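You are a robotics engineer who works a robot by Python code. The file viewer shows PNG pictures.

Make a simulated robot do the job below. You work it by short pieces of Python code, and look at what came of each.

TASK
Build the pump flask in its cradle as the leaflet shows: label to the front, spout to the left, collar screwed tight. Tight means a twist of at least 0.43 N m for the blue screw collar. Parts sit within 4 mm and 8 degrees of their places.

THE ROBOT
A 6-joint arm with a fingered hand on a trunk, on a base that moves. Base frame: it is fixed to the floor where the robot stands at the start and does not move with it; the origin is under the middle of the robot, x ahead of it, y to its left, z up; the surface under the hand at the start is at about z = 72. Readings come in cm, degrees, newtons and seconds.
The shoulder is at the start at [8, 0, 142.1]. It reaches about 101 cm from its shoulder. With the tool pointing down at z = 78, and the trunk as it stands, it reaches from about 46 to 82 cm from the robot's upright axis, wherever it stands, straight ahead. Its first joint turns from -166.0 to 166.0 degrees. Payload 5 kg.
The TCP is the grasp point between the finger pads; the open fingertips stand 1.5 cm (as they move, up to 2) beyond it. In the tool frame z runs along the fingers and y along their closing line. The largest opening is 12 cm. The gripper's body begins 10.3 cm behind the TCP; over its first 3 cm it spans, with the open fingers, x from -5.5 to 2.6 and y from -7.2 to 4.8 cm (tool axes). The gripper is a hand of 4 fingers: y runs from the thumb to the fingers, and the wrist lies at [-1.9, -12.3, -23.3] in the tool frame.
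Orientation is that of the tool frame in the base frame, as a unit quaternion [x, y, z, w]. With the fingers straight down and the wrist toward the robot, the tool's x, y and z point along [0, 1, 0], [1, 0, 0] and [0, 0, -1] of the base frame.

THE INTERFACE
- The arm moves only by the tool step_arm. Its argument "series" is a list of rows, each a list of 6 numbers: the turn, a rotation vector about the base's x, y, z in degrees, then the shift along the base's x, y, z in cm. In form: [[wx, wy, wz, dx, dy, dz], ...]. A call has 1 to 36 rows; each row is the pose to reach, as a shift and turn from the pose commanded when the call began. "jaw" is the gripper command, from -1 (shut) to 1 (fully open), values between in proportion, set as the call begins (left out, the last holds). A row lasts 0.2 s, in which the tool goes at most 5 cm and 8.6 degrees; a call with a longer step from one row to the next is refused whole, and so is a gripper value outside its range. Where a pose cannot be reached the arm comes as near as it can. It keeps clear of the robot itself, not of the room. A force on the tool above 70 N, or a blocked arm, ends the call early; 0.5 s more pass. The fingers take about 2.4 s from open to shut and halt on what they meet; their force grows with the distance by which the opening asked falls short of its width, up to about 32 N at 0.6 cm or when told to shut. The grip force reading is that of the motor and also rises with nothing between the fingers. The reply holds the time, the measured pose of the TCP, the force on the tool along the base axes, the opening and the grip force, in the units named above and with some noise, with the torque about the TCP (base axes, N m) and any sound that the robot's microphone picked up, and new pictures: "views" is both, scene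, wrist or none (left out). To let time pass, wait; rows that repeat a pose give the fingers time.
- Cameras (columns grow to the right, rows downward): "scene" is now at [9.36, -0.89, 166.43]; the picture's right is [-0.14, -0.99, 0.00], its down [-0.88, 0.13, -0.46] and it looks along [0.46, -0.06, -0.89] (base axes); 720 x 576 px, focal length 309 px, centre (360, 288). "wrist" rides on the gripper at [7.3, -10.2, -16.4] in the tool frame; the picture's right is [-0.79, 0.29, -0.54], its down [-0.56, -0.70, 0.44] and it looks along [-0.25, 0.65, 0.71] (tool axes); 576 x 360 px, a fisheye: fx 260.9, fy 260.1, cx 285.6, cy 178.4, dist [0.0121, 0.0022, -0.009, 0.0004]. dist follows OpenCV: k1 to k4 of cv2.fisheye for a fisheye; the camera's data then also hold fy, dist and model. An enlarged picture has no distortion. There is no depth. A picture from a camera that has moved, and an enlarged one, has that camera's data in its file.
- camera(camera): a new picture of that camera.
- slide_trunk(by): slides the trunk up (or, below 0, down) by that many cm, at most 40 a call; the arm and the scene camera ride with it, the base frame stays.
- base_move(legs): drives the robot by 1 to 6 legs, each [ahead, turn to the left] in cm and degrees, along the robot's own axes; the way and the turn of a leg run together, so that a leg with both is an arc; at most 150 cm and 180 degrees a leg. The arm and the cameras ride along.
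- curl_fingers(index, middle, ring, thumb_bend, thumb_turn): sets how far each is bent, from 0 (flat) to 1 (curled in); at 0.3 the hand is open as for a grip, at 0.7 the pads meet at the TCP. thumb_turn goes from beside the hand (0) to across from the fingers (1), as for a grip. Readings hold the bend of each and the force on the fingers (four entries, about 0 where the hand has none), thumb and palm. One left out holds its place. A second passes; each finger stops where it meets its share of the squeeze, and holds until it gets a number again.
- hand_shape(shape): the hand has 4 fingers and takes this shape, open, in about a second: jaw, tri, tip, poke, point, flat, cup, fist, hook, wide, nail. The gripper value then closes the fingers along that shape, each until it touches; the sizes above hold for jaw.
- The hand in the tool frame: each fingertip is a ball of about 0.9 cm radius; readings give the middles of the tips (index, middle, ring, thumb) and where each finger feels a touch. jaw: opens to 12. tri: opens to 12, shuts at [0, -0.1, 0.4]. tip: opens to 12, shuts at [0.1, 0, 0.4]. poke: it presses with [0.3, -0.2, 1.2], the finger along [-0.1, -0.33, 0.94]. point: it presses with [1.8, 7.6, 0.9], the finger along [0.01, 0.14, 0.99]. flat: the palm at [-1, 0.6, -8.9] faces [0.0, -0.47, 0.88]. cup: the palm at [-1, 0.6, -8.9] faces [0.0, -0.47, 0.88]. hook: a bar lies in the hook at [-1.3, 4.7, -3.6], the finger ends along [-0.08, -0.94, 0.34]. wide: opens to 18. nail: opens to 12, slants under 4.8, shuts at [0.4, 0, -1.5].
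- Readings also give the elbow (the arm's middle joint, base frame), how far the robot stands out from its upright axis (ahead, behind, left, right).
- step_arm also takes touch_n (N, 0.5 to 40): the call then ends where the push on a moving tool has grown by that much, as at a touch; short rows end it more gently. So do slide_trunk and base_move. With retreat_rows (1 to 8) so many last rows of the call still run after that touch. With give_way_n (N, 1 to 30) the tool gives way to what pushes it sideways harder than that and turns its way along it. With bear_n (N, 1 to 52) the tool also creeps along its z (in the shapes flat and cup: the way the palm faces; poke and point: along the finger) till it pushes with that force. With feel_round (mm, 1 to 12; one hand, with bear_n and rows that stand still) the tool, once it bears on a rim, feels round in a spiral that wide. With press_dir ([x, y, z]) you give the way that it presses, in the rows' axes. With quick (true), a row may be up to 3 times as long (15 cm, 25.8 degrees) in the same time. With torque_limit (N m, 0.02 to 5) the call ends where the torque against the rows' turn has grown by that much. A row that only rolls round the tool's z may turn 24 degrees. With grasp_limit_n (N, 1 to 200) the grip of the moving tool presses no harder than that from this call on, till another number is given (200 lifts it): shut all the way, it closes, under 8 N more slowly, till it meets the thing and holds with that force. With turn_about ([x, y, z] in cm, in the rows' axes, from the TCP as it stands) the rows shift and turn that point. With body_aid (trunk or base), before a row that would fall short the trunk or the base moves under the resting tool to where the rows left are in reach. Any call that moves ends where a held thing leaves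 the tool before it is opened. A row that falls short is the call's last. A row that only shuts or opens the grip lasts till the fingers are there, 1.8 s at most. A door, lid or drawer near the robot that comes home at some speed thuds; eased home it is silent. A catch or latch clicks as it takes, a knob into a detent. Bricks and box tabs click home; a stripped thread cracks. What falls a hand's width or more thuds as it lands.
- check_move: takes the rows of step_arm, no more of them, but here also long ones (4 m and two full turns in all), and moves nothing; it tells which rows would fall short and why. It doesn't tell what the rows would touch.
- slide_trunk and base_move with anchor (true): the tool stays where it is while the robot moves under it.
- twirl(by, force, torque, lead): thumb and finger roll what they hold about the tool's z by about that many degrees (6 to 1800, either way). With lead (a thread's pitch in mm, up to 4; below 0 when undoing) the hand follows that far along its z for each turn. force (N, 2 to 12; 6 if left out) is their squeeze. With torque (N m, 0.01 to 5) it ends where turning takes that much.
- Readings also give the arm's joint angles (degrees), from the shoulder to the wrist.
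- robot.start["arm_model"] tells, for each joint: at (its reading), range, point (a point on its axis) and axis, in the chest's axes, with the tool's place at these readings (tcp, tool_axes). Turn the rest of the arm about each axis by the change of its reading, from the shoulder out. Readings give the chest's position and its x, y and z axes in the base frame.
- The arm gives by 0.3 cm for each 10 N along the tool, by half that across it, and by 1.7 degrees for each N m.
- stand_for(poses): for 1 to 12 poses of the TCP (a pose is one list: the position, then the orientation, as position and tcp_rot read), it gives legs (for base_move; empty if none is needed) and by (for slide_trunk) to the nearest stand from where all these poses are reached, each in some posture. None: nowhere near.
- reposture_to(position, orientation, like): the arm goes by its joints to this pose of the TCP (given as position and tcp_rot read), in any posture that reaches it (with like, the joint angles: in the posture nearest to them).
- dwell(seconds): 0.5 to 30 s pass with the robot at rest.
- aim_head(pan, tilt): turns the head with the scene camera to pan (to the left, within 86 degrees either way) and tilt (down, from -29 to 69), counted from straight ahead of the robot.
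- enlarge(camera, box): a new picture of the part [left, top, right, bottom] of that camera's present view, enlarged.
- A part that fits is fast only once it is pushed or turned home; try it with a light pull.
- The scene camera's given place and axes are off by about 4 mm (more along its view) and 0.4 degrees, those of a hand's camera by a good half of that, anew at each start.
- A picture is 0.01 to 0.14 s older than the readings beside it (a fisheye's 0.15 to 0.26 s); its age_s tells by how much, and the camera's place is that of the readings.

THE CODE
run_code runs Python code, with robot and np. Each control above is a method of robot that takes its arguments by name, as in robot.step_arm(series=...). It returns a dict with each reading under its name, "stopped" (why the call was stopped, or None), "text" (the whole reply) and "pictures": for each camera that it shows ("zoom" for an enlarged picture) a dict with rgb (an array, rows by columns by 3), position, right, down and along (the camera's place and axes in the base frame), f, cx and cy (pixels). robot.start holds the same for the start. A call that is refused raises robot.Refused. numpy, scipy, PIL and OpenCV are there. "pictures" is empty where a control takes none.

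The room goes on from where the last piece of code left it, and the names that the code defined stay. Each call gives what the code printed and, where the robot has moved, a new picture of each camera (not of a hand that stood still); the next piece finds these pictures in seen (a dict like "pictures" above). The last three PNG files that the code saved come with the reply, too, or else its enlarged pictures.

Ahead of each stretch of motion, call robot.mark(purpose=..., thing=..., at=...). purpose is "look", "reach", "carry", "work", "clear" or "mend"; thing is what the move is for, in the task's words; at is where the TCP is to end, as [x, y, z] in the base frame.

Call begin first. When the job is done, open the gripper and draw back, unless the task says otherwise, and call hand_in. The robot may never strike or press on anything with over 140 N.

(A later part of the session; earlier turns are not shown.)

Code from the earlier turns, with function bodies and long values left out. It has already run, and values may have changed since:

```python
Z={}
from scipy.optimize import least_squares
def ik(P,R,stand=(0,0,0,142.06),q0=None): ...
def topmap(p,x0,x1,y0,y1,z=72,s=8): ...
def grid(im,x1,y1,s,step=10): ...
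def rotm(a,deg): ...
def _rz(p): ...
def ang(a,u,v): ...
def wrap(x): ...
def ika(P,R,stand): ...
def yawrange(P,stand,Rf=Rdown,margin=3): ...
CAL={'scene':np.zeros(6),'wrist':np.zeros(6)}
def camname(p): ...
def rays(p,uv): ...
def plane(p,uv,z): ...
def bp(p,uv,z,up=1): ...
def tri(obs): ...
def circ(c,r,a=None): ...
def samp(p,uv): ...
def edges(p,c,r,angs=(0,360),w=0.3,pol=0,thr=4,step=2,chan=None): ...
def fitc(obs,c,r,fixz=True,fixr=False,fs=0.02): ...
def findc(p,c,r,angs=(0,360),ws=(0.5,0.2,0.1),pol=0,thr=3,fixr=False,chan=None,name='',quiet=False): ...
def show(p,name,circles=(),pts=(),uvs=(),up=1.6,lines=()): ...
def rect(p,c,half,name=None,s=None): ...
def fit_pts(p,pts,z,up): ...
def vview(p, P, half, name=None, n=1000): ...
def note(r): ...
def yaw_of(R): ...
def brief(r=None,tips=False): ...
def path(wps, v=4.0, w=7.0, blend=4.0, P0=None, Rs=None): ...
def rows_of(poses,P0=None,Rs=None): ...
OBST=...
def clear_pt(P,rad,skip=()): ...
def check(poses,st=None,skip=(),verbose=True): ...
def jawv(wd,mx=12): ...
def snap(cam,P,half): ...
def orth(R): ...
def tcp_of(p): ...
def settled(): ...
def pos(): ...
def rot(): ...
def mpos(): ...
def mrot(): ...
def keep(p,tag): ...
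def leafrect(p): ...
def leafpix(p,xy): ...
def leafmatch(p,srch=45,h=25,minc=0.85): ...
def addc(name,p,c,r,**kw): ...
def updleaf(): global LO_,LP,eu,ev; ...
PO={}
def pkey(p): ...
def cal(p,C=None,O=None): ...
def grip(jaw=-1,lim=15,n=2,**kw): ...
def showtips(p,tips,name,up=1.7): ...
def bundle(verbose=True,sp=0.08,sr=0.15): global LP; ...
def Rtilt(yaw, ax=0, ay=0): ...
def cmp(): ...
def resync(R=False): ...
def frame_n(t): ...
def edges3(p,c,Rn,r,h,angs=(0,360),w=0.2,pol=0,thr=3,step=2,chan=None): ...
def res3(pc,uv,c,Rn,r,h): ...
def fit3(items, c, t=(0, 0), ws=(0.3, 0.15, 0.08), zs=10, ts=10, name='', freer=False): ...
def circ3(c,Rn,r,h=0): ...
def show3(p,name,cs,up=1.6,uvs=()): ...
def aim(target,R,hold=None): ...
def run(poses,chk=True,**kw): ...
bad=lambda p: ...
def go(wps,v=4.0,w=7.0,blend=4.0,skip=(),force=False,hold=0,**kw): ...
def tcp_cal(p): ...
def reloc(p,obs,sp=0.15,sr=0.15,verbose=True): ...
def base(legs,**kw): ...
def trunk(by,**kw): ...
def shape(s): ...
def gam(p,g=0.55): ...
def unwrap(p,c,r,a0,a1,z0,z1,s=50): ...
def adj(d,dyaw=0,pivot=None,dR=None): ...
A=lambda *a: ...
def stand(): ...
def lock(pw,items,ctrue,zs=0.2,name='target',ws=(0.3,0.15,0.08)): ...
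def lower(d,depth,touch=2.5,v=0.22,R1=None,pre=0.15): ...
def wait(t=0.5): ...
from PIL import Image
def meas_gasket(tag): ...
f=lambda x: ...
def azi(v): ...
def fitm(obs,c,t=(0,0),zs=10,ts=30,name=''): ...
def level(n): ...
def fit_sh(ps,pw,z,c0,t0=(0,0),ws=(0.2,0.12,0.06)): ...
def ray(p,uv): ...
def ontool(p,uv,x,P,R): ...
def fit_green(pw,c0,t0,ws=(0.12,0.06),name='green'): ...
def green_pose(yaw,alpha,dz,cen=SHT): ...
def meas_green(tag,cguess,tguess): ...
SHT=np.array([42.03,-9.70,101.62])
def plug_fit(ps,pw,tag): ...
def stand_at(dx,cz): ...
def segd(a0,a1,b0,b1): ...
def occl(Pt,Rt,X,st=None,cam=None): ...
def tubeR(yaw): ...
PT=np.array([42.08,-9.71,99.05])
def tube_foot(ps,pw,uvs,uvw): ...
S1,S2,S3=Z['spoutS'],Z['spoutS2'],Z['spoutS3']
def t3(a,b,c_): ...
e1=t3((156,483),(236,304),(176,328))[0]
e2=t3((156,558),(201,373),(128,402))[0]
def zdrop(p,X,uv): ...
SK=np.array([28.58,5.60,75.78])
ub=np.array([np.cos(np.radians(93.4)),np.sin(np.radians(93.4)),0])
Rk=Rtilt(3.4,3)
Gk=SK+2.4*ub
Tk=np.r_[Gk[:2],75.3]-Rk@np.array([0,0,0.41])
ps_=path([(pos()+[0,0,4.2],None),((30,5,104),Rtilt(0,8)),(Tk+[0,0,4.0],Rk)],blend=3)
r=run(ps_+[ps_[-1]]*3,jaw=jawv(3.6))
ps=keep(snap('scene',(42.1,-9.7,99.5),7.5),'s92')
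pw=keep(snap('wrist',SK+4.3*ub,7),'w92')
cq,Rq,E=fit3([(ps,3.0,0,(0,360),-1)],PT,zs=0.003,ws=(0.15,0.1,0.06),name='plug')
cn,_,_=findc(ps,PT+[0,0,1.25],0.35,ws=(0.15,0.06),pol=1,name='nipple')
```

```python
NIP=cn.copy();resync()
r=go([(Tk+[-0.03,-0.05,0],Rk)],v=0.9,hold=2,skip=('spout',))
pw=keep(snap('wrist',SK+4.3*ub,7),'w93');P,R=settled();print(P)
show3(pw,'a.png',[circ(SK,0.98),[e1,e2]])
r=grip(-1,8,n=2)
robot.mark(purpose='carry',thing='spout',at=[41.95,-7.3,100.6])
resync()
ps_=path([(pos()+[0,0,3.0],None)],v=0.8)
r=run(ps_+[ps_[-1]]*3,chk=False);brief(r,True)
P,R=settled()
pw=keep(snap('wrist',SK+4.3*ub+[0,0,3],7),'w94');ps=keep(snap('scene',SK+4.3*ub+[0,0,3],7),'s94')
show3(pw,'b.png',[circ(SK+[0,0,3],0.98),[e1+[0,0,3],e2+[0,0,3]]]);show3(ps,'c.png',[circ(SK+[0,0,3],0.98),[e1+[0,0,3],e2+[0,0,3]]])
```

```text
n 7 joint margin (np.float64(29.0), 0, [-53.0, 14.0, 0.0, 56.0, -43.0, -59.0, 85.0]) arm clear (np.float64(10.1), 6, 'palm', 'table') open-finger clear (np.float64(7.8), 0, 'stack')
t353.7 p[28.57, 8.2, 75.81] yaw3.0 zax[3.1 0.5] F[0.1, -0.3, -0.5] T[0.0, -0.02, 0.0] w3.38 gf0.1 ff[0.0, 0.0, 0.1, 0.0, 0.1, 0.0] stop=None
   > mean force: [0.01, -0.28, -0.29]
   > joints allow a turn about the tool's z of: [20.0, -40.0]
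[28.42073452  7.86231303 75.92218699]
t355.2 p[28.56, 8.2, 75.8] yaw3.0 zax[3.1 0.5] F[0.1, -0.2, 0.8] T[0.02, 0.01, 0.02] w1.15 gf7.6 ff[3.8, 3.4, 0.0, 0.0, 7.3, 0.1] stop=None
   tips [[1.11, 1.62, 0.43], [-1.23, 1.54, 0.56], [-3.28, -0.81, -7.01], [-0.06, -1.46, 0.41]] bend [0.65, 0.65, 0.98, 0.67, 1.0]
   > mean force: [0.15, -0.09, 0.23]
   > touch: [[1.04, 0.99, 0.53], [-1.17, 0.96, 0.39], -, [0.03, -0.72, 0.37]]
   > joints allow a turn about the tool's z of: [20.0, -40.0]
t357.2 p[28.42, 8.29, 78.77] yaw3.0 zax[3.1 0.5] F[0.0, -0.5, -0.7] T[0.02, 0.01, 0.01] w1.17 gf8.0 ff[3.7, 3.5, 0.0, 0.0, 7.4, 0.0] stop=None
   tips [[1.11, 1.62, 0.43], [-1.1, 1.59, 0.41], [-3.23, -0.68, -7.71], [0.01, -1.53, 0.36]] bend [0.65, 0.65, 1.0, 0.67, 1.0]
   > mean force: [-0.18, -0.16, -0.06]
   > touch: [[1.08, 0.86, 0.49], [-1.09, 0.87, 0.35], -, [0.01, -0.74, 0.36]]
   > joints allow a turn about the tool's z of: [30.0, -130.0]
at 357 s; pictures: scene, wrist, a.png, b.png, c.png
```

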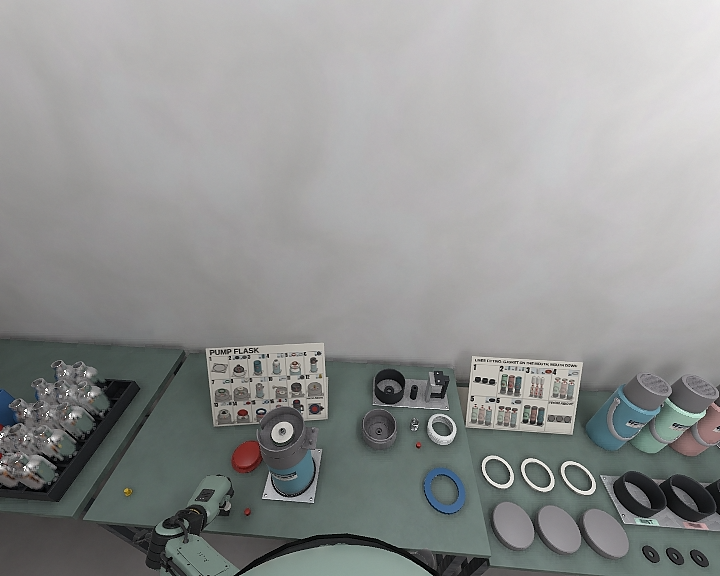

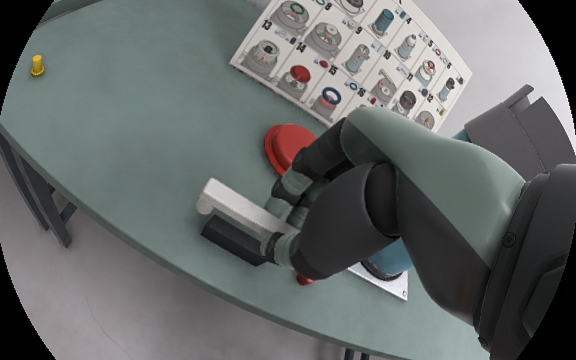

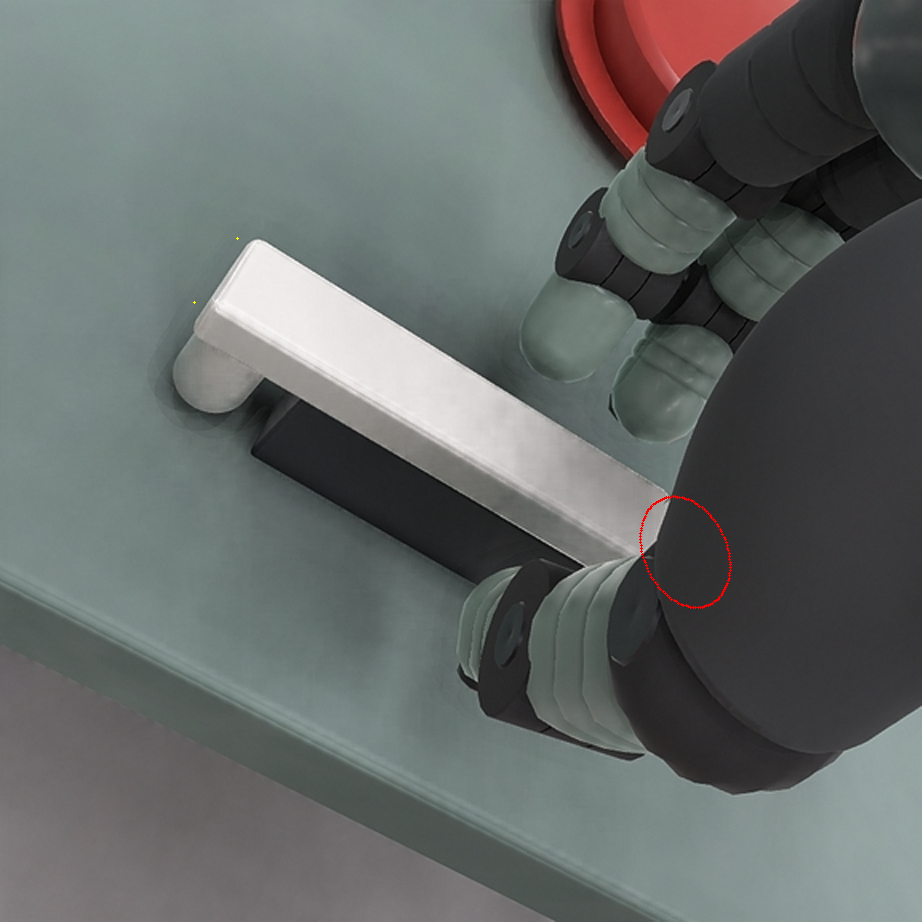

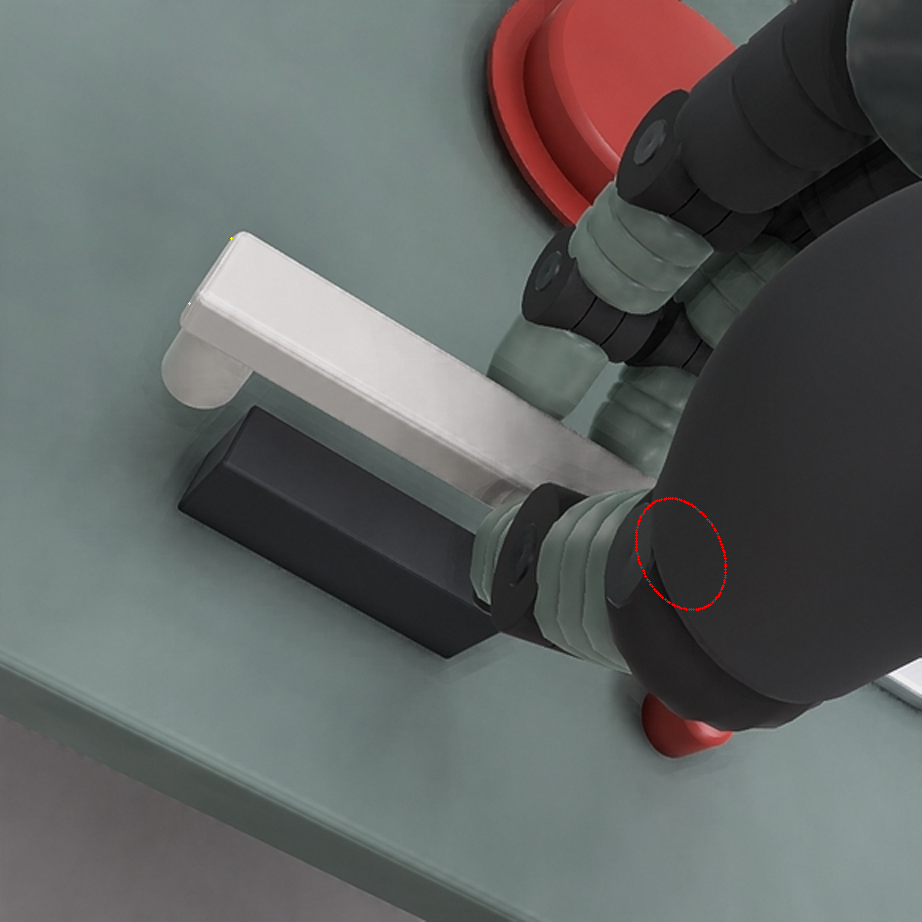

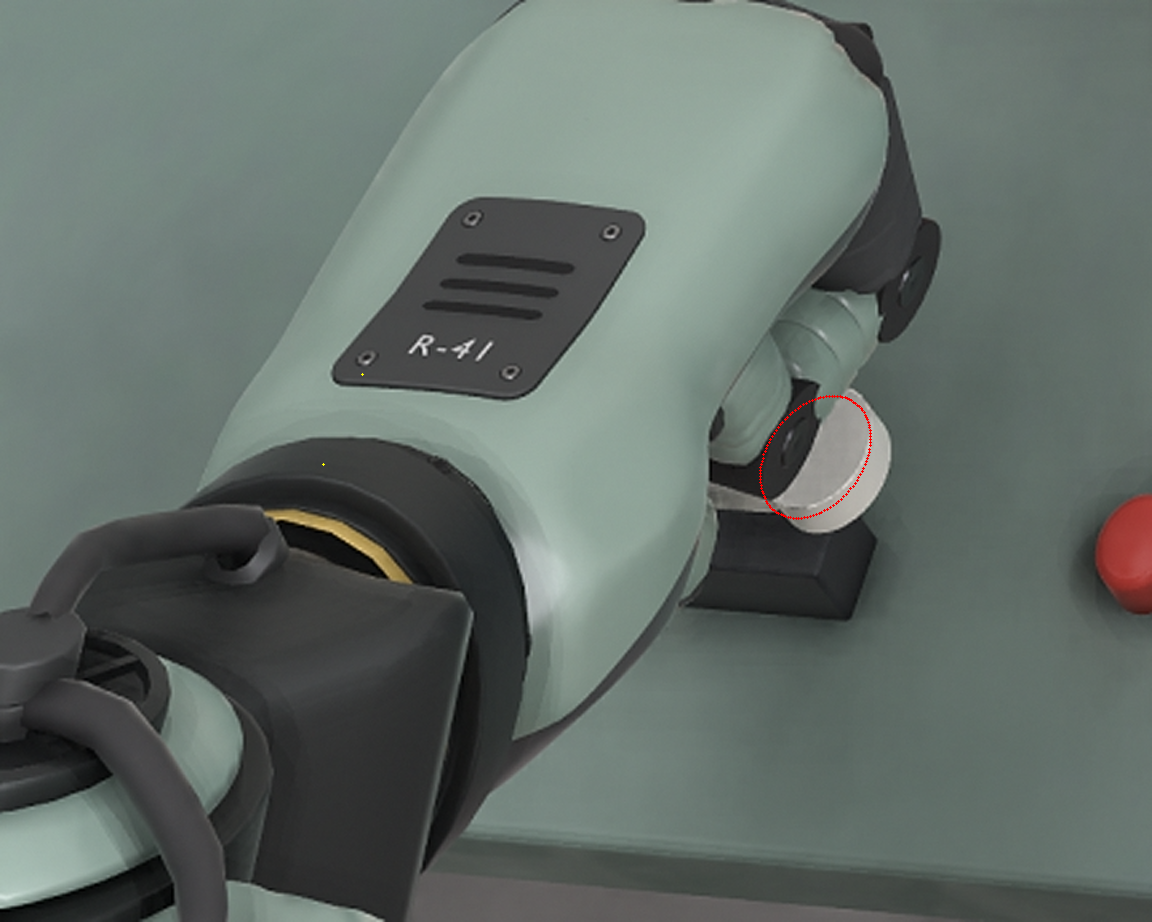

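```python
import inspect
print(OBST)
print(pos(), rot())
```

```text
{'liner': ('cyl', 77.2, -39.1, 6, 79.6), 'tube': ('cyl', 75.72, -48.7, 1.3, 78.8), 'handle': ('cyl', 76.2, -57.5, 4.5, 86.4), 'upper': ('cyl', 59.45, -36.3, 6.4, 78.3), 'bellows': ('cyl', 62, -57, 5, 76), 'spout': ('cyl', 28.2, 10, 3, 75.8), 'stack': ('cyl', 42.22, -9.62, 6.9, 101.6), 'bracket': ('cyl', 42.75, -17.8, 3.3, 99.5)}
[28.41163258  7.85292125 78.91256072] [[-5.93063736e-02  9.96871775e-01  5.22438360e-02]
 [ 9.98239828e-01  5.92250963e-02  3.10385577e-03]
 [ 1.04083409e-17  5.23359562e-02 -9.98629535e-01]]
at 357 s; pictures: none, as the robot has not moved
```

```python
print(list(Z.keys()))
Image.fromarray(Z['s94']['rgb']).save('a.png');Image.fromarray(Z['w94']['rgb']).save('b.png');Image.fromarray(Z['s92']['rgb']).save('c.png')
```

```text
['a', 'b', 'c', 'd', 'e', 'f', 'g', 'h', 'i', 'cr', 'base', 'shell', 'sh', 'wbase', 'rings', 'wthumb', 'leafS', 'leafW', 'leafW2', 'w2base', 'w2leaf', 'w2cr', 'leafS2', 'leafS3', 'leafS4', 'leafS5', 'whiteS', 'shellS', 'w3', 'w4', 's4', 'w5', 'w6', 'w7', 's7', 'w8', 's8', 'w9', 's9', 'w10', 's10', 'w10a', 'w10b', 'w10c', 'w10d', 'w12a', 'w12b', 'w12c', 'w12d', 'w12e', 'w11', 's11', 'w11l', 'w13', 's13', 's14', 'w14', 'w15', 's15', 'valveW', 'spoutS', 'w16', 'w17', 's17', 'w17b', 'w18', 'w19', 's19', 'w19b', 's19b', 'w20', 's20', 'shellS2', 'w21', 'w22', 's22', 'w23', 's23', 's23b', 's24', 's24b', 's25', 's25b', 's26b', 's27', 'w27', 'w27b', 'linerW', 'linerS', 'handW', 'handS', 'upW', 'upS', 'belS', 'shS', 'legs', 'box', 'L1', 'L2', 's28', 'whiteS2', 'linerS2', 'shS2', 'colS2', 'belS2', 'spoutS2', 'valveS2', 'orS2', 'butS2', 'shW2', 'plugW2', 'upW2', 'belW2', 'orW2', 'grW2', 'linerW2', 'w29', 'orW3', 'grW3', 'plugS2', 'w30', 'w31', 'w32', 'w33', 's33',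 'w34', 's34', 'w35', 's35', 'cupS', 'shS3', 'orS3', 's36', 'w36', 'w37', 'w38', 'w39', 's39', 'w40', 's40', 's41', 'w41', 's42', 'w42', 'L56', 'L6', 's43', 'w43', 'w44', 's45', 'w45', 'w46', 'belS3', 'colS3', 'sprS3', 'handS3', 'spoutS3', 'valveS3', 'butS3', 'shS4', 'tubeS3', 'stackS3', 'grW4', 'w47', 'w48', 'w49', 's50', 'w50', 's51', 'w51', 'shS5', 's52', 'w52', 'w53', 'w54', 's54', 's55', 'w55', 's56', 's57', 's58', 'w58', 's59', 'w60', 'w61', 'w62', 'w63', 's64', 'w64', 'w65', 's65', 'w66', 's66', 'w67', 'w68', 's69', 'w69', 'w70', 's71', 'w71', 's72', 'w72', 's73', 'w73', 's74', 'w74', 's75', 'w75', 's76', 'w76', 's77', 'w77', 's78', 'w78', 'tubeS4', 'tubeS5', 's79', 'w79', 'w80', 'w81', 'w82', 'w83', 'w84', 's84', 's85', 'w85', 'w86', 'w86b', 's87', 'w87', 's88', 'w88', 's89', 'w89', 's90', 'w90', 'w91', 'L10', 's92', 'w92', 'w93', 'w94', 's94']
at 357 s; pictures: a.png, b.png, c.png
```

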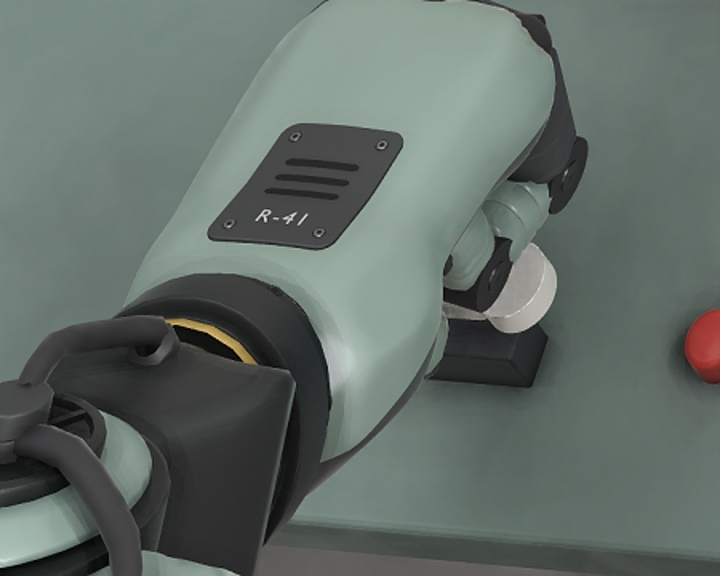

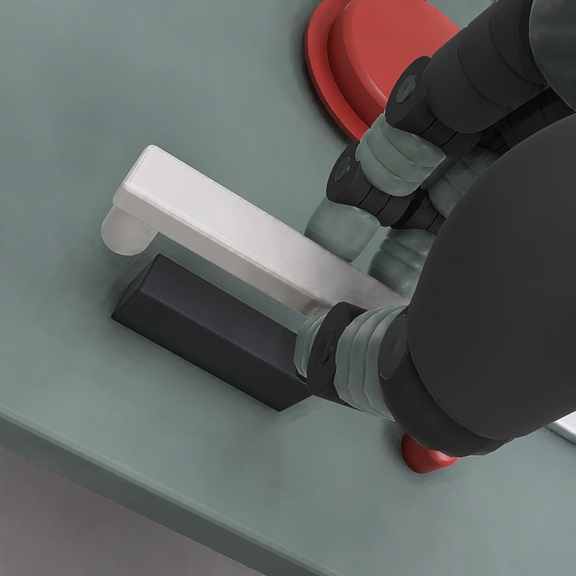

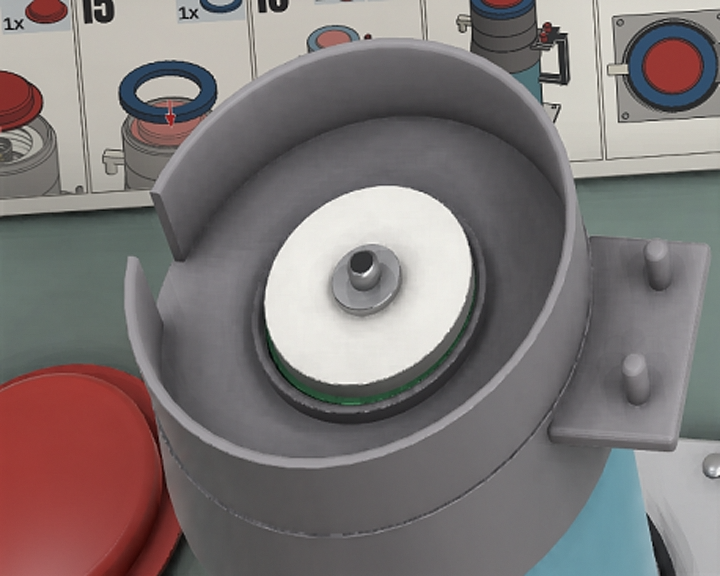

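```python
resync()
Rk=rot()
Pg=NIP+np.array([0,0,3.2])-Rk@np.array([-2.45,0,0]);print(Pg)
robot.mark(purpose='carry',thing='spout',at=[float(Pg[0]),float(Pg[1]),100.7])
r=go([(np.array([29.5,6.5,99]),Rk),(np.array([34,1.5,107]),Rk),(Pg+[0,0,3.0],Rk),(Pg,Rk)],v=3.6,blend=4,skip=('spout',),hold=3)
ps=keep(snap('scene',NIP+[0,2,1.5],8),'s95');pw=keep(snap('wrist',NIP+[0,3,1.5],9),'w95')
show3(ps,'a.png',[circ(SHT,6.33),circ(NIP,0.48)]);show3(pw,'b.png',[circ(SHT,6.33),circ(NIP,0.48)])
print(settled())
```

```text
[ 41.97063011  -7.25944204 103.5       ]
n 15 joint margin (np.float64(19.5), 14, [-25.0, 4.0, 0.0, 110.0, -23.0, -82.0, 34.0]) arm clear (np.float64(8.3), 14, 'palm', 'stack') open-finger clear (np.float64(0.4), 14, 'stack')
t360.9 p[42.28, -7.16, 103.08] yaw3.0 zax[3.2 0.4] F[0.0, -0.7, -0.1] T[0.0, 0.01, 0.04] w1.28 gf8.1 ff[3.9, 3.2, 0.0, 0.0, 7.0, 0.0] stop=None
   > mean force: [-0.2, -0.29, 0.01]
   > touch: [[1.06, 0.76, 0.43], [-1.13, 0.85, 0.43], -, [0.03, -0.71, 0.43]]
   > joints allow a turn about the tool's z of: [60.0, -130.0]
(array([ 41.9705247 ,  -7.26263111, 103.1298673 ]), array([[-0.05168238,  0.99716132,  0.05475612],
       [ 0.99864761,  0.05129378,  0.00847966],
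       [ 0.00564694,  0.05512032, -0.99846375]]))
at 361 s; pictures: scene, wrist, a.png, b.png
```

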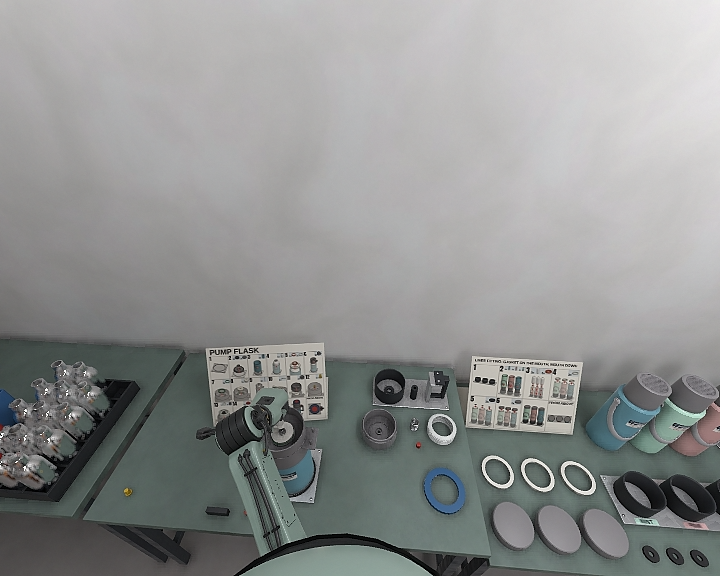

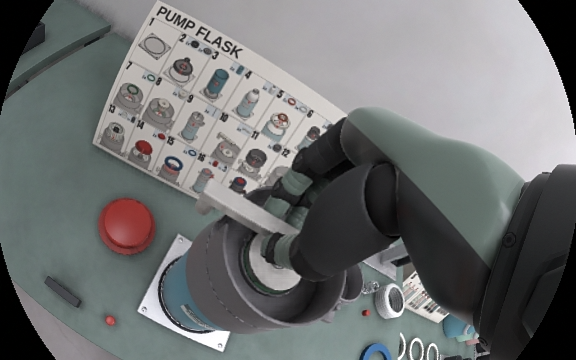

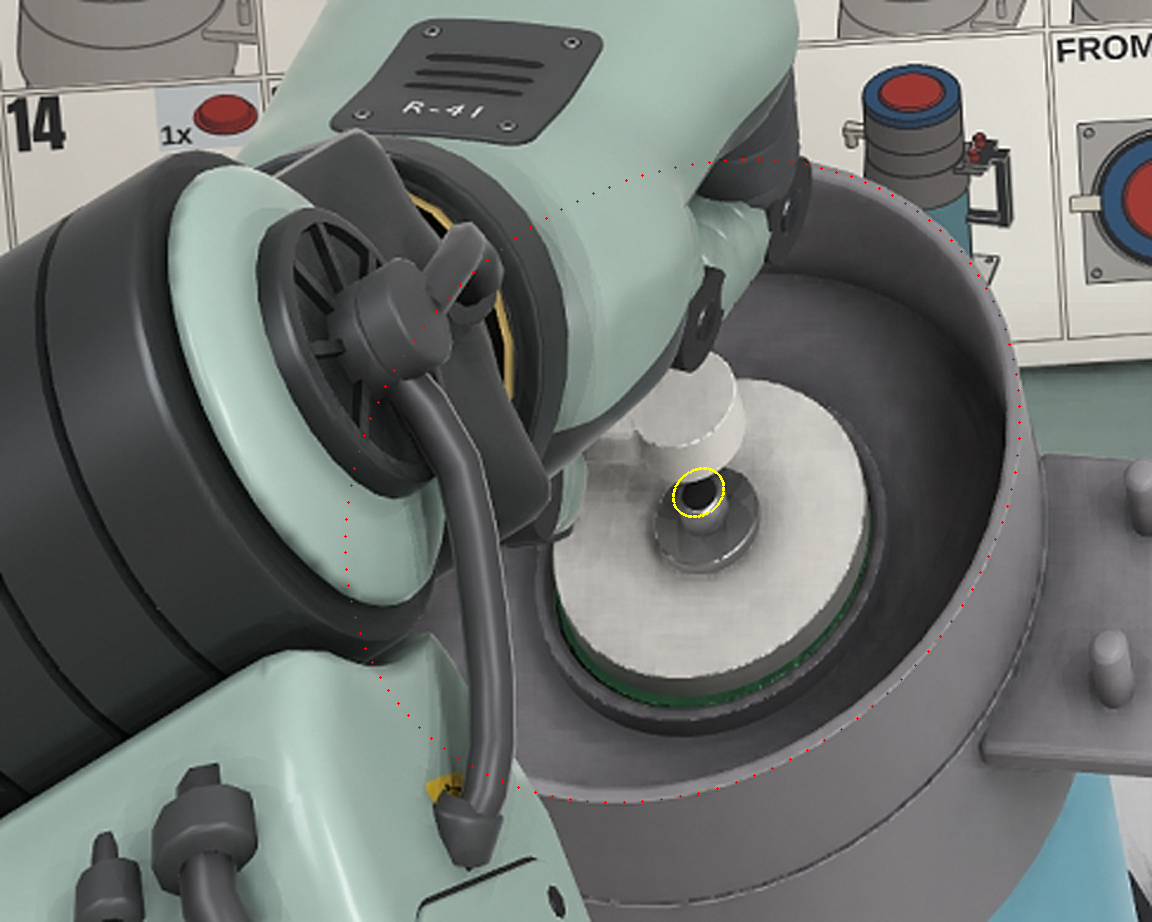

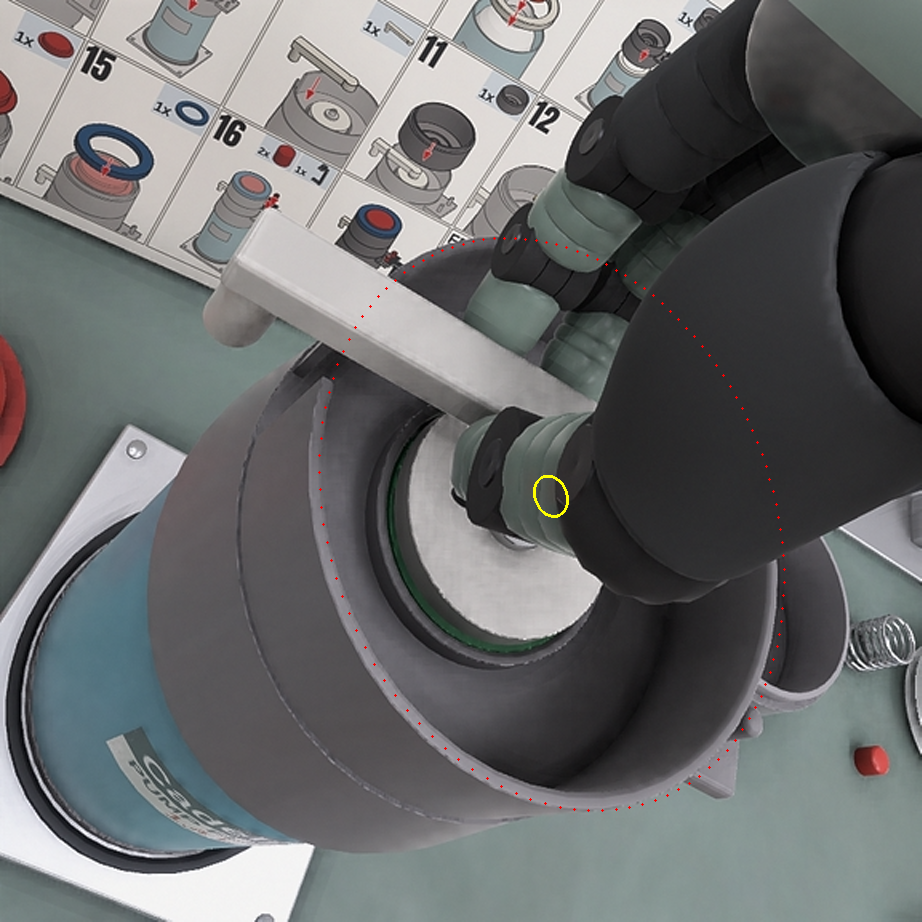

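```python
P1,R1=settled()
ps=keep(snap('scene',NIP+[0,0,1.2],3.2),'s95b')
pw=Z['w95']
off=lock(pw,[(pw,6.33,0,np.radians(np.arange(115,235,3)),0),(pw,3.0,PT[2]-SHT[2],np.radians(np.arange(120,200,4)),0)],SHT,zs=0.2) if False else None
sk=P1+R1@np.array([-2.45,0,0]);print(sk)
show3(ps,'a.png',[circ(sk,0.98),circ(sk-[0,0,1.3],0.98),circ(NIP,0.48)])
```

```text
[ 42.09714652  -9.70931775 103.1160323 ]
at 361 s; pictures: a.png
```

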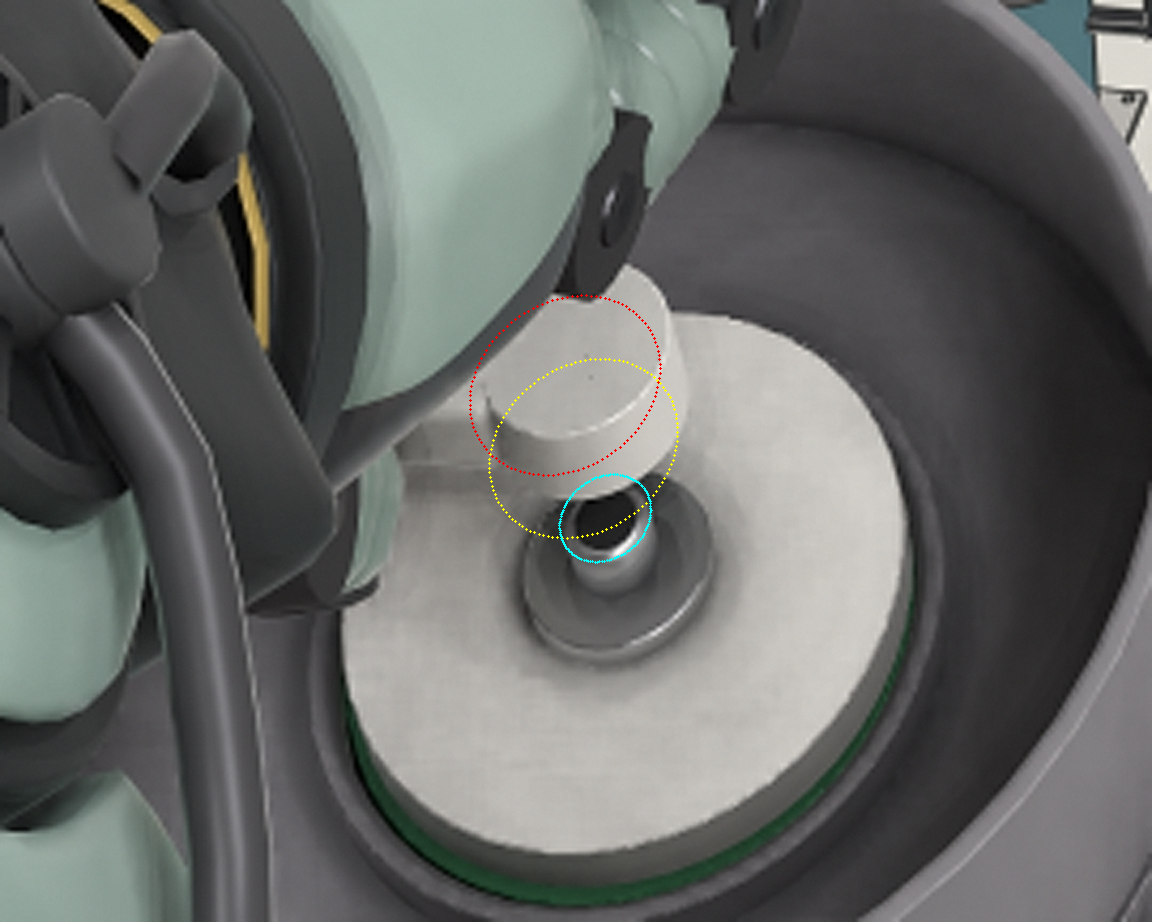

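```python
pw=Z['w95']
off=lock(pw,[(pw,6.33,0,(110,235),0),(pw,3.0,PT[2]-SHT[2],(120,200),-1)],SHT,zs=0.2);print(off)
pw2=keep(snap('wrist',NIP+[-0.4,6.5,2.0],4.5),'w95b');print(pkey(pw2)==pkey(pw))
def spoutpts(sk,R):
    L=[np.array([x,y,z]) for x in (9.3,) for y in (-0.75,0.75) for z in (-0.25,-1.3)]
    pts=[np.linspace([1,y,z],[9.3,y,z],40) for y in (-0.75,0.75) for z in (-0.25,-1.3)]
    return sk+np.concatenate(pts)@R.T
Rs_=rotm([0,0,1],93.0)
show3(pw2,'b.png',[circ(SHT,6.33),spoutpts(sk,Rs_)])
show3(pw,'a.png',[circ(SHT,6.33),spoutpts(sk,Rs_),circ(PT,3.0)])
```

```text
target c [ 42.133  -9.42  101.563] tilt(rx,ry) [-0.01 -0.  ] dr -0.0 n 65 [61, 39] rms 0.02
[-0.10257209 -0.28033806  0.05660371]
True
at 361 s; pictures: b.png, a.png
```

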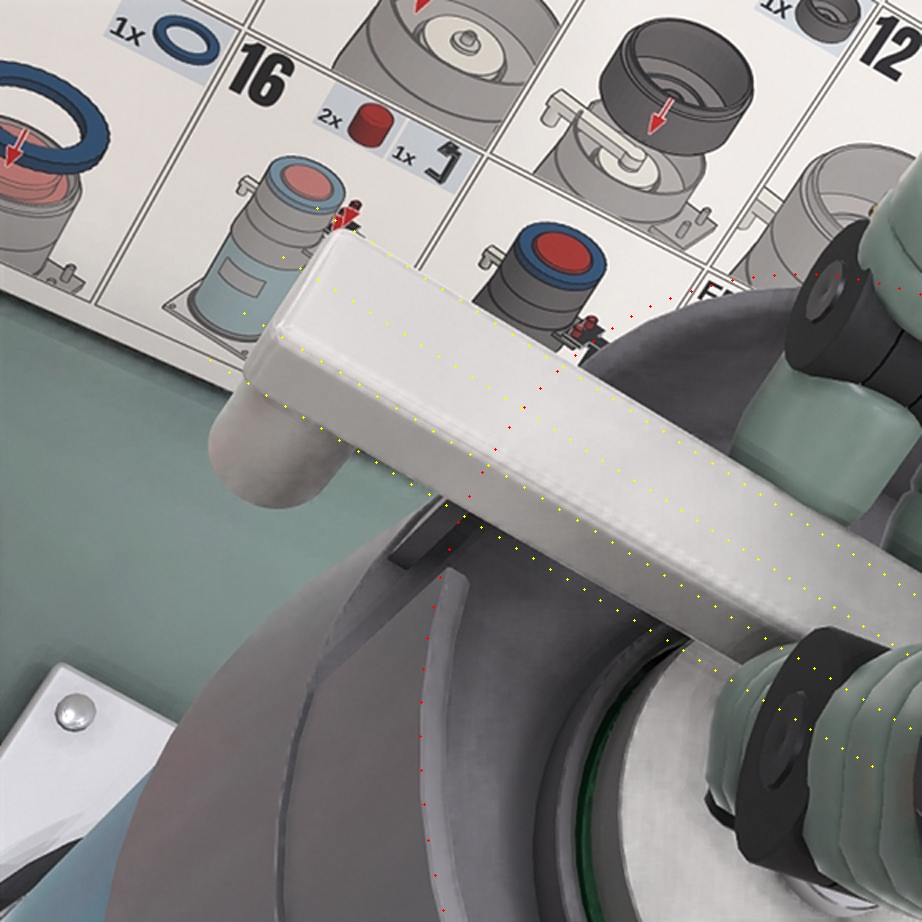

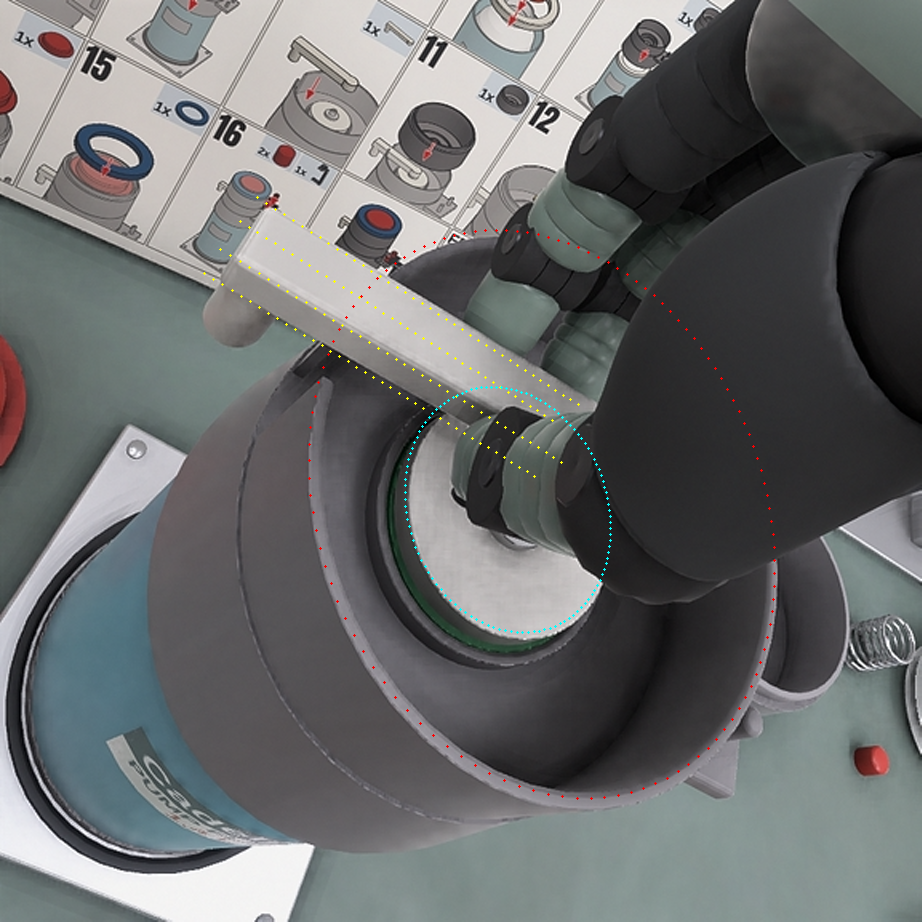

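```python
PO.clear()
off=lock(pw,[(pw,6.33,0,(110,200),-1),(pw,6.1,0,(110,250),1),(pw,6.33,0,(45,70),1),(pw,3.0,PT[2]-SHT[2],(120,215),-1)],SHT,zs=0.3,ws=(0.3,0.15,0.1));print(off)
show3(pw2,'b.png',[circ(SHT,6.33),circ(SHT,6.1),spoutpts(sk,Rs_)])
show3(pw,'a.png',[circ(SHT,6.33),circ(SHT,6.1),circ(PT,3.0)])
```

```text
target c [ 41.861  -9.308 102.066] tilt(rx,ry) [ 0.   -0.05] dr -0.0 n 135 [45, 70, 5, 48] rms 0.021
[ 0.16852007 -0.39223307 -0.44571925]
at 361 s; pictures: b.png, a.png
```

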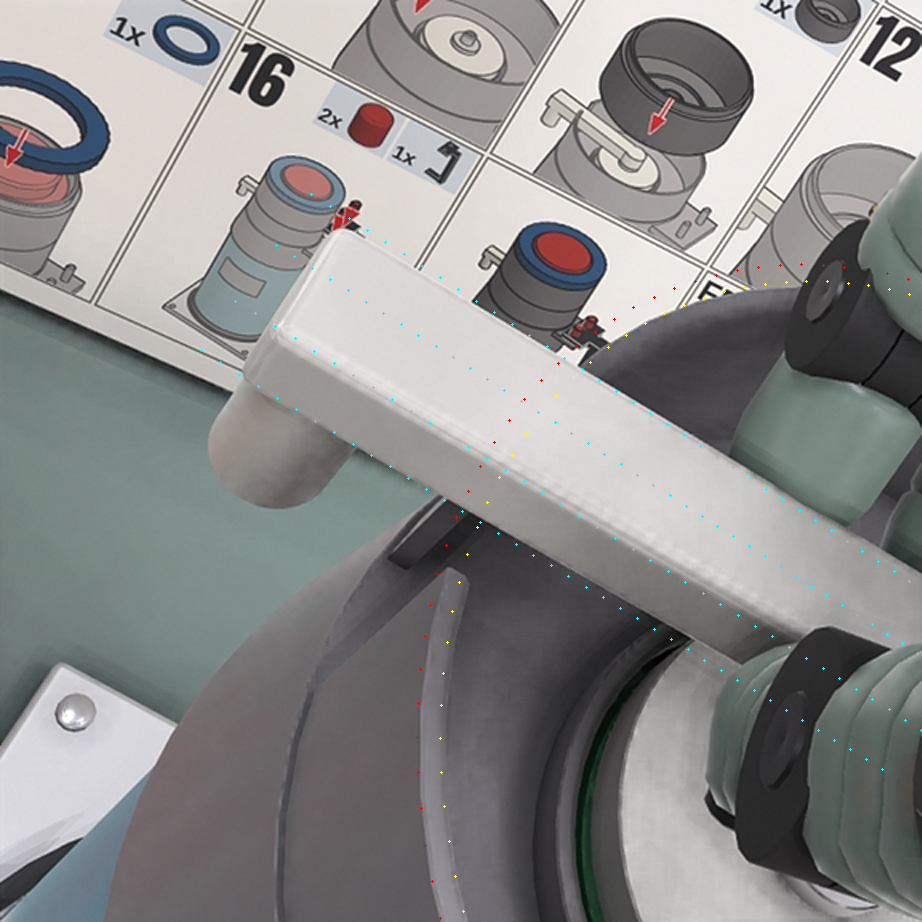

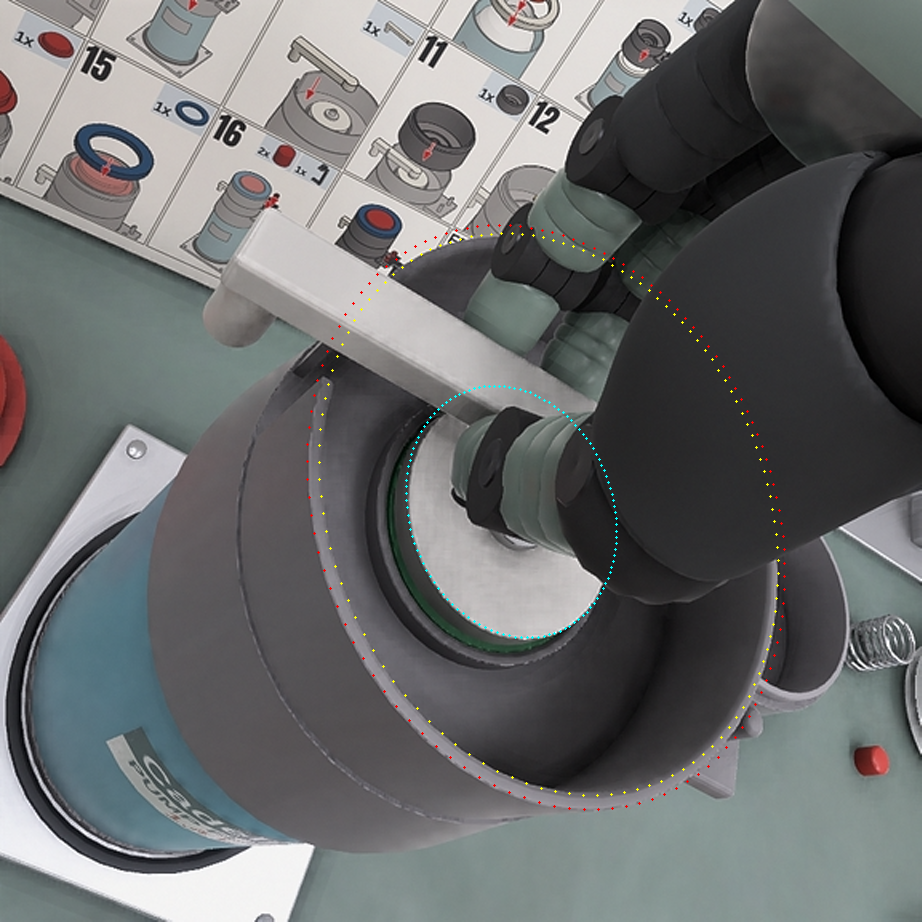

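```python
PO.clear()
pw3=keep(snap('wrist',SHT+[-2,-3,0],6),'w95c')
show3(pw3,'a.png',[circ(SHT,6.33),circ(SHT,6.1),circ(PT,3.0)])
show3(pw2,'b.png',[circ(SHT,6.33),circ(SHT,6.1),circ(PT,3.0)])
print(pw3['position'],pw3.get('age_s'),pw.get('age_s'),CAL)
```

```text
[ 30.8   -0.48 118.93] 0.246 0.246 {'scene': array([ 0.12903933,  0.46029026, -0.36948446,  0.0335455 ,  0.05752582,
       -0.43939091]), 'wrist': array([ 0.12156162,  0.22705905,  0.03424241, -0.17367533, -0.17793741,
       -0.11547699])}
at 361 s; pictures: a.png, b.png
```

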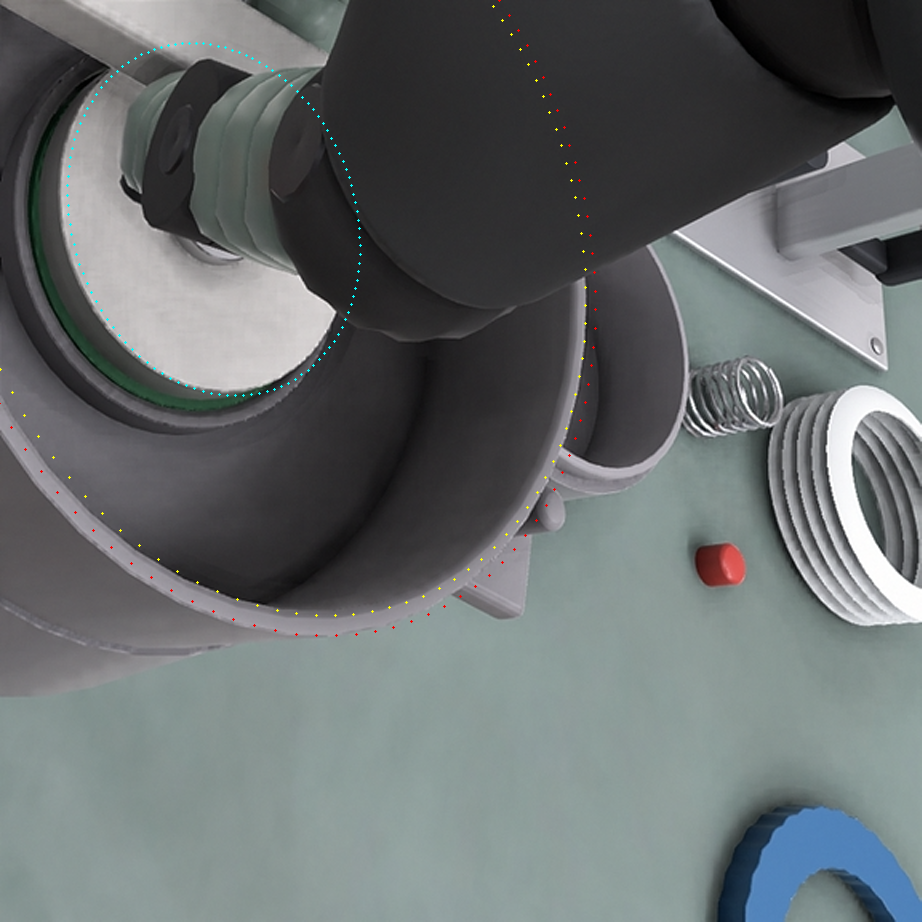

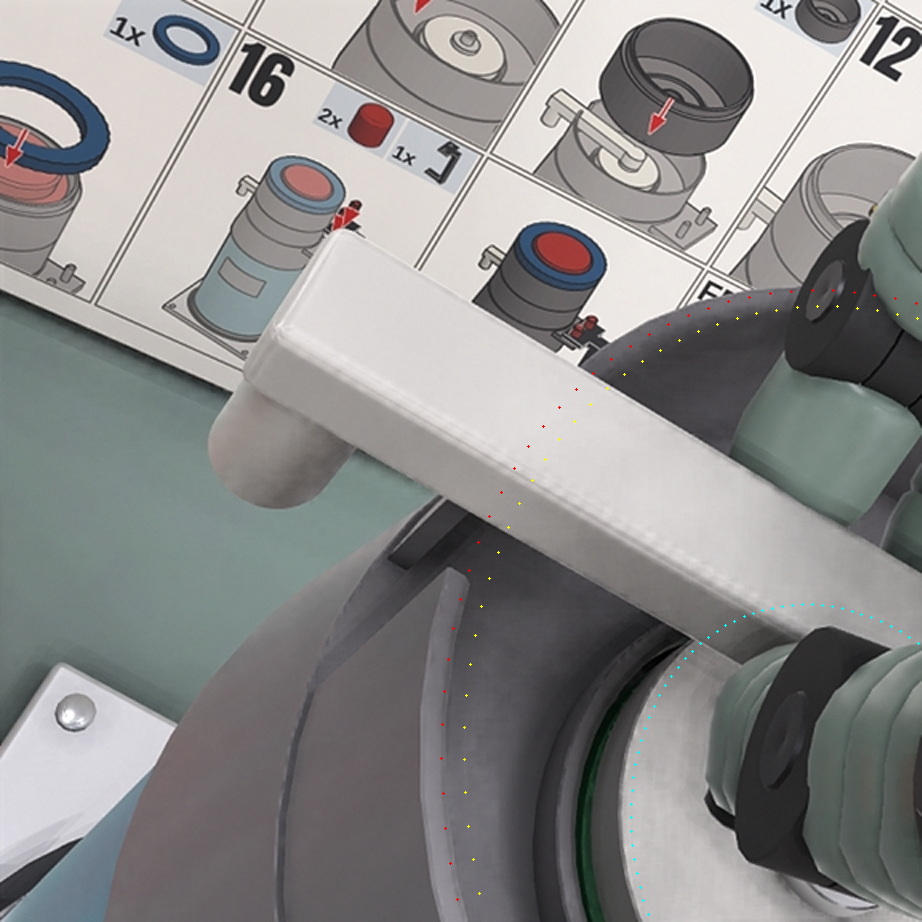

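```python
obs=[(pw3,6.33,0,[(0,427),(60,510),(130,573),(200,615),(260,632),(320,636),(400,620),(450,596),(520,528),(560,455),(580,380),(587,300)]),
(pw3,6.1,0,[(0,388),(50,467),(120,541),(200,592),(280,616),(350,613),(420,597),(490,550),(540,475),(570,385),(577,300)]),
(pw2,6.33,0,[(447,572),(430,625),(421,700),(421,790),(428,860),(438,915),(610,345),(660,313),(720,295),(780,288)]),
(pw2,6.1,0,[(468,585),(452,650),(445,730),(447,810),(456,880)]),
]
c,t=fitm(obs,SHT,ts=0.05);c2,t2=fitm(obs,SHT,ts=30)
obp=[(pw3,3.0,0,[(62,160),(65,230),(90,295),(130,347),(180,380),(240,392),(290,375),(325,335)]),(pw2,3.0,0,[(650,680),(630,735),(622,800),(628,870)])]
c3,t3=fitm(obp,PT,ts=0.05,zs=0.1)
print(SHT-c,SHT-c2,PT-c3)
```

```text
c [ 41.94  -9.5  101.64] tilt [0.   0.01] rms 0.026
 c [ 41.92  -9.48 101.66] tilt [0.06 0.61] rms 0.024
 c [42.09 -9.54 99.08] tilt [0. 0.] rms 0.023
[ 0.09343444 -0.199155   -0.01820898] [ 0.11161451 -0.2175201  -0.03972244] [-0.00944982 -0.17234994 -0.03273259]
at 361 s; pictures: none, as the robot has not moved
```

```python
PO.clear();PO[pkey(pw)]=np.r_[0.05,-0.19,-0.02,0,0,0]
def lineres(pc,uv,A,B):
    out=[]
    for u in uv:
        d=rays(pc,u)[0];n=np.cross(d,B-A);n/=np.linalg.norm(n);out.append((A-pc['position'])@n)
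    return np.array(out)
def ptres(pc,u,X):
    d=rays(pc,u)[0];v=X-pc['position'];return v-(v@d)*d
def fitspout(ps,top,bot,slines,pw2,wl,wp,sk0,yaw0=93):
    pcs=cal(ps);pcw=cal(pw2);A=lambda l:np.array(l,float)/1.6
    def f(x):
        c=x[:3];R=rotm([0,0,1],x[3])@rotm([0,1,0],x[4])@rotm([1,0,0],x[5]);L,zt,zb,w=x[6:10]
        T=lambda *a: c+R@np.array(a)
        r=[res3(pcs,A(top),c,R,0.98,0),res3(pcs,A(bot),c,R,0.98,-1.3)]
        ed={'tf':(-w,zt),'tn':(w,zt),'bn':(w,zb)}
        for k,uv in slines.items(): r.append(lineres(pcs,A(uv),T(0,*ed[k]),T(L,*ed[k]))*0.5)
        for k,uv in wl.items(): r.append(lineres(pcw,A(uv),T(0,*ed[k]),T(L,*ed[k]))*0.6)
        for k,u in wp.items(): r.append(ptres(pcw,A(u),T(L,*ed[k]))*0.5)
        r.append(np.array([(L-9.3)/0.15,(zt+0.2)/0.15,(zb+1.25)/0.1,(w-0.73)/0.03,x[4]/3,x[5]/3])*0.03)
        return np.concatenate(r)
    s=least_squares(f,np.r_[sk0,yaw0,0,0,9.3,-0.2,-1.25,0.73],loss='soft_l1',f_scale=0.04)
    print(s.x.round(3),'rms',f(s.x).std().round(3));J=s.jac;print('sd',(0.025*np.sqrt(np.diag(np.linalg.inv(J.T@J)))).round(2));return s.x
xs=fitspout(Z['s95b'],[(488,385),(497,415),(530,433),(570,436),(610,422),(645,390),(665,345),(668,315),(655,285),(630,266)],[(560,497),(600,495),(640,476),(670,445),(688,400)],
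 {'tn':[(425,420),(480,418)],'bn':[(410,465),(485,466)]},pw2,
 {'tf':[(350,231),(500,318),(650,408),(800,497),(900,556)],'tn':[(283,330),(400,398),(550,487),(700,575)],'bn':[(250,382),(400,472),(550,562),(690,643)]},
 {'tf':(342,229),'tn':(280,328),'bn':(245,380)},sk)
print('nipple',NIP,'TCP',P1)
nn=bp(pw2,[(447,570),(468,583)],SHT[2],up=1.6);print(nn, [azi(n-SHT) for n in nn])
```

```text
[ 42.393  -9.741 103.37   94.877   0.833  -0.621   9.115  -0.186  -1.313
   0.719] rms 0.017
sd [0.15 0.1  0.3  0.66 0.89 0.85 0.1  0.06 0.06 0.02]
nipple [ 42.11593072  -9.70512961 100.3       ] TCP [ 41.9705247   -7.26263111 103.1298673 ]
[[ 40.61570698  -3.49781045 101.62      ]
 [ 40.62587091  -3.75193036 101.62      ]] [102.84558475557074, 103.28234604770932]
at 361 s; pictures: none, as the robot has not moved
```

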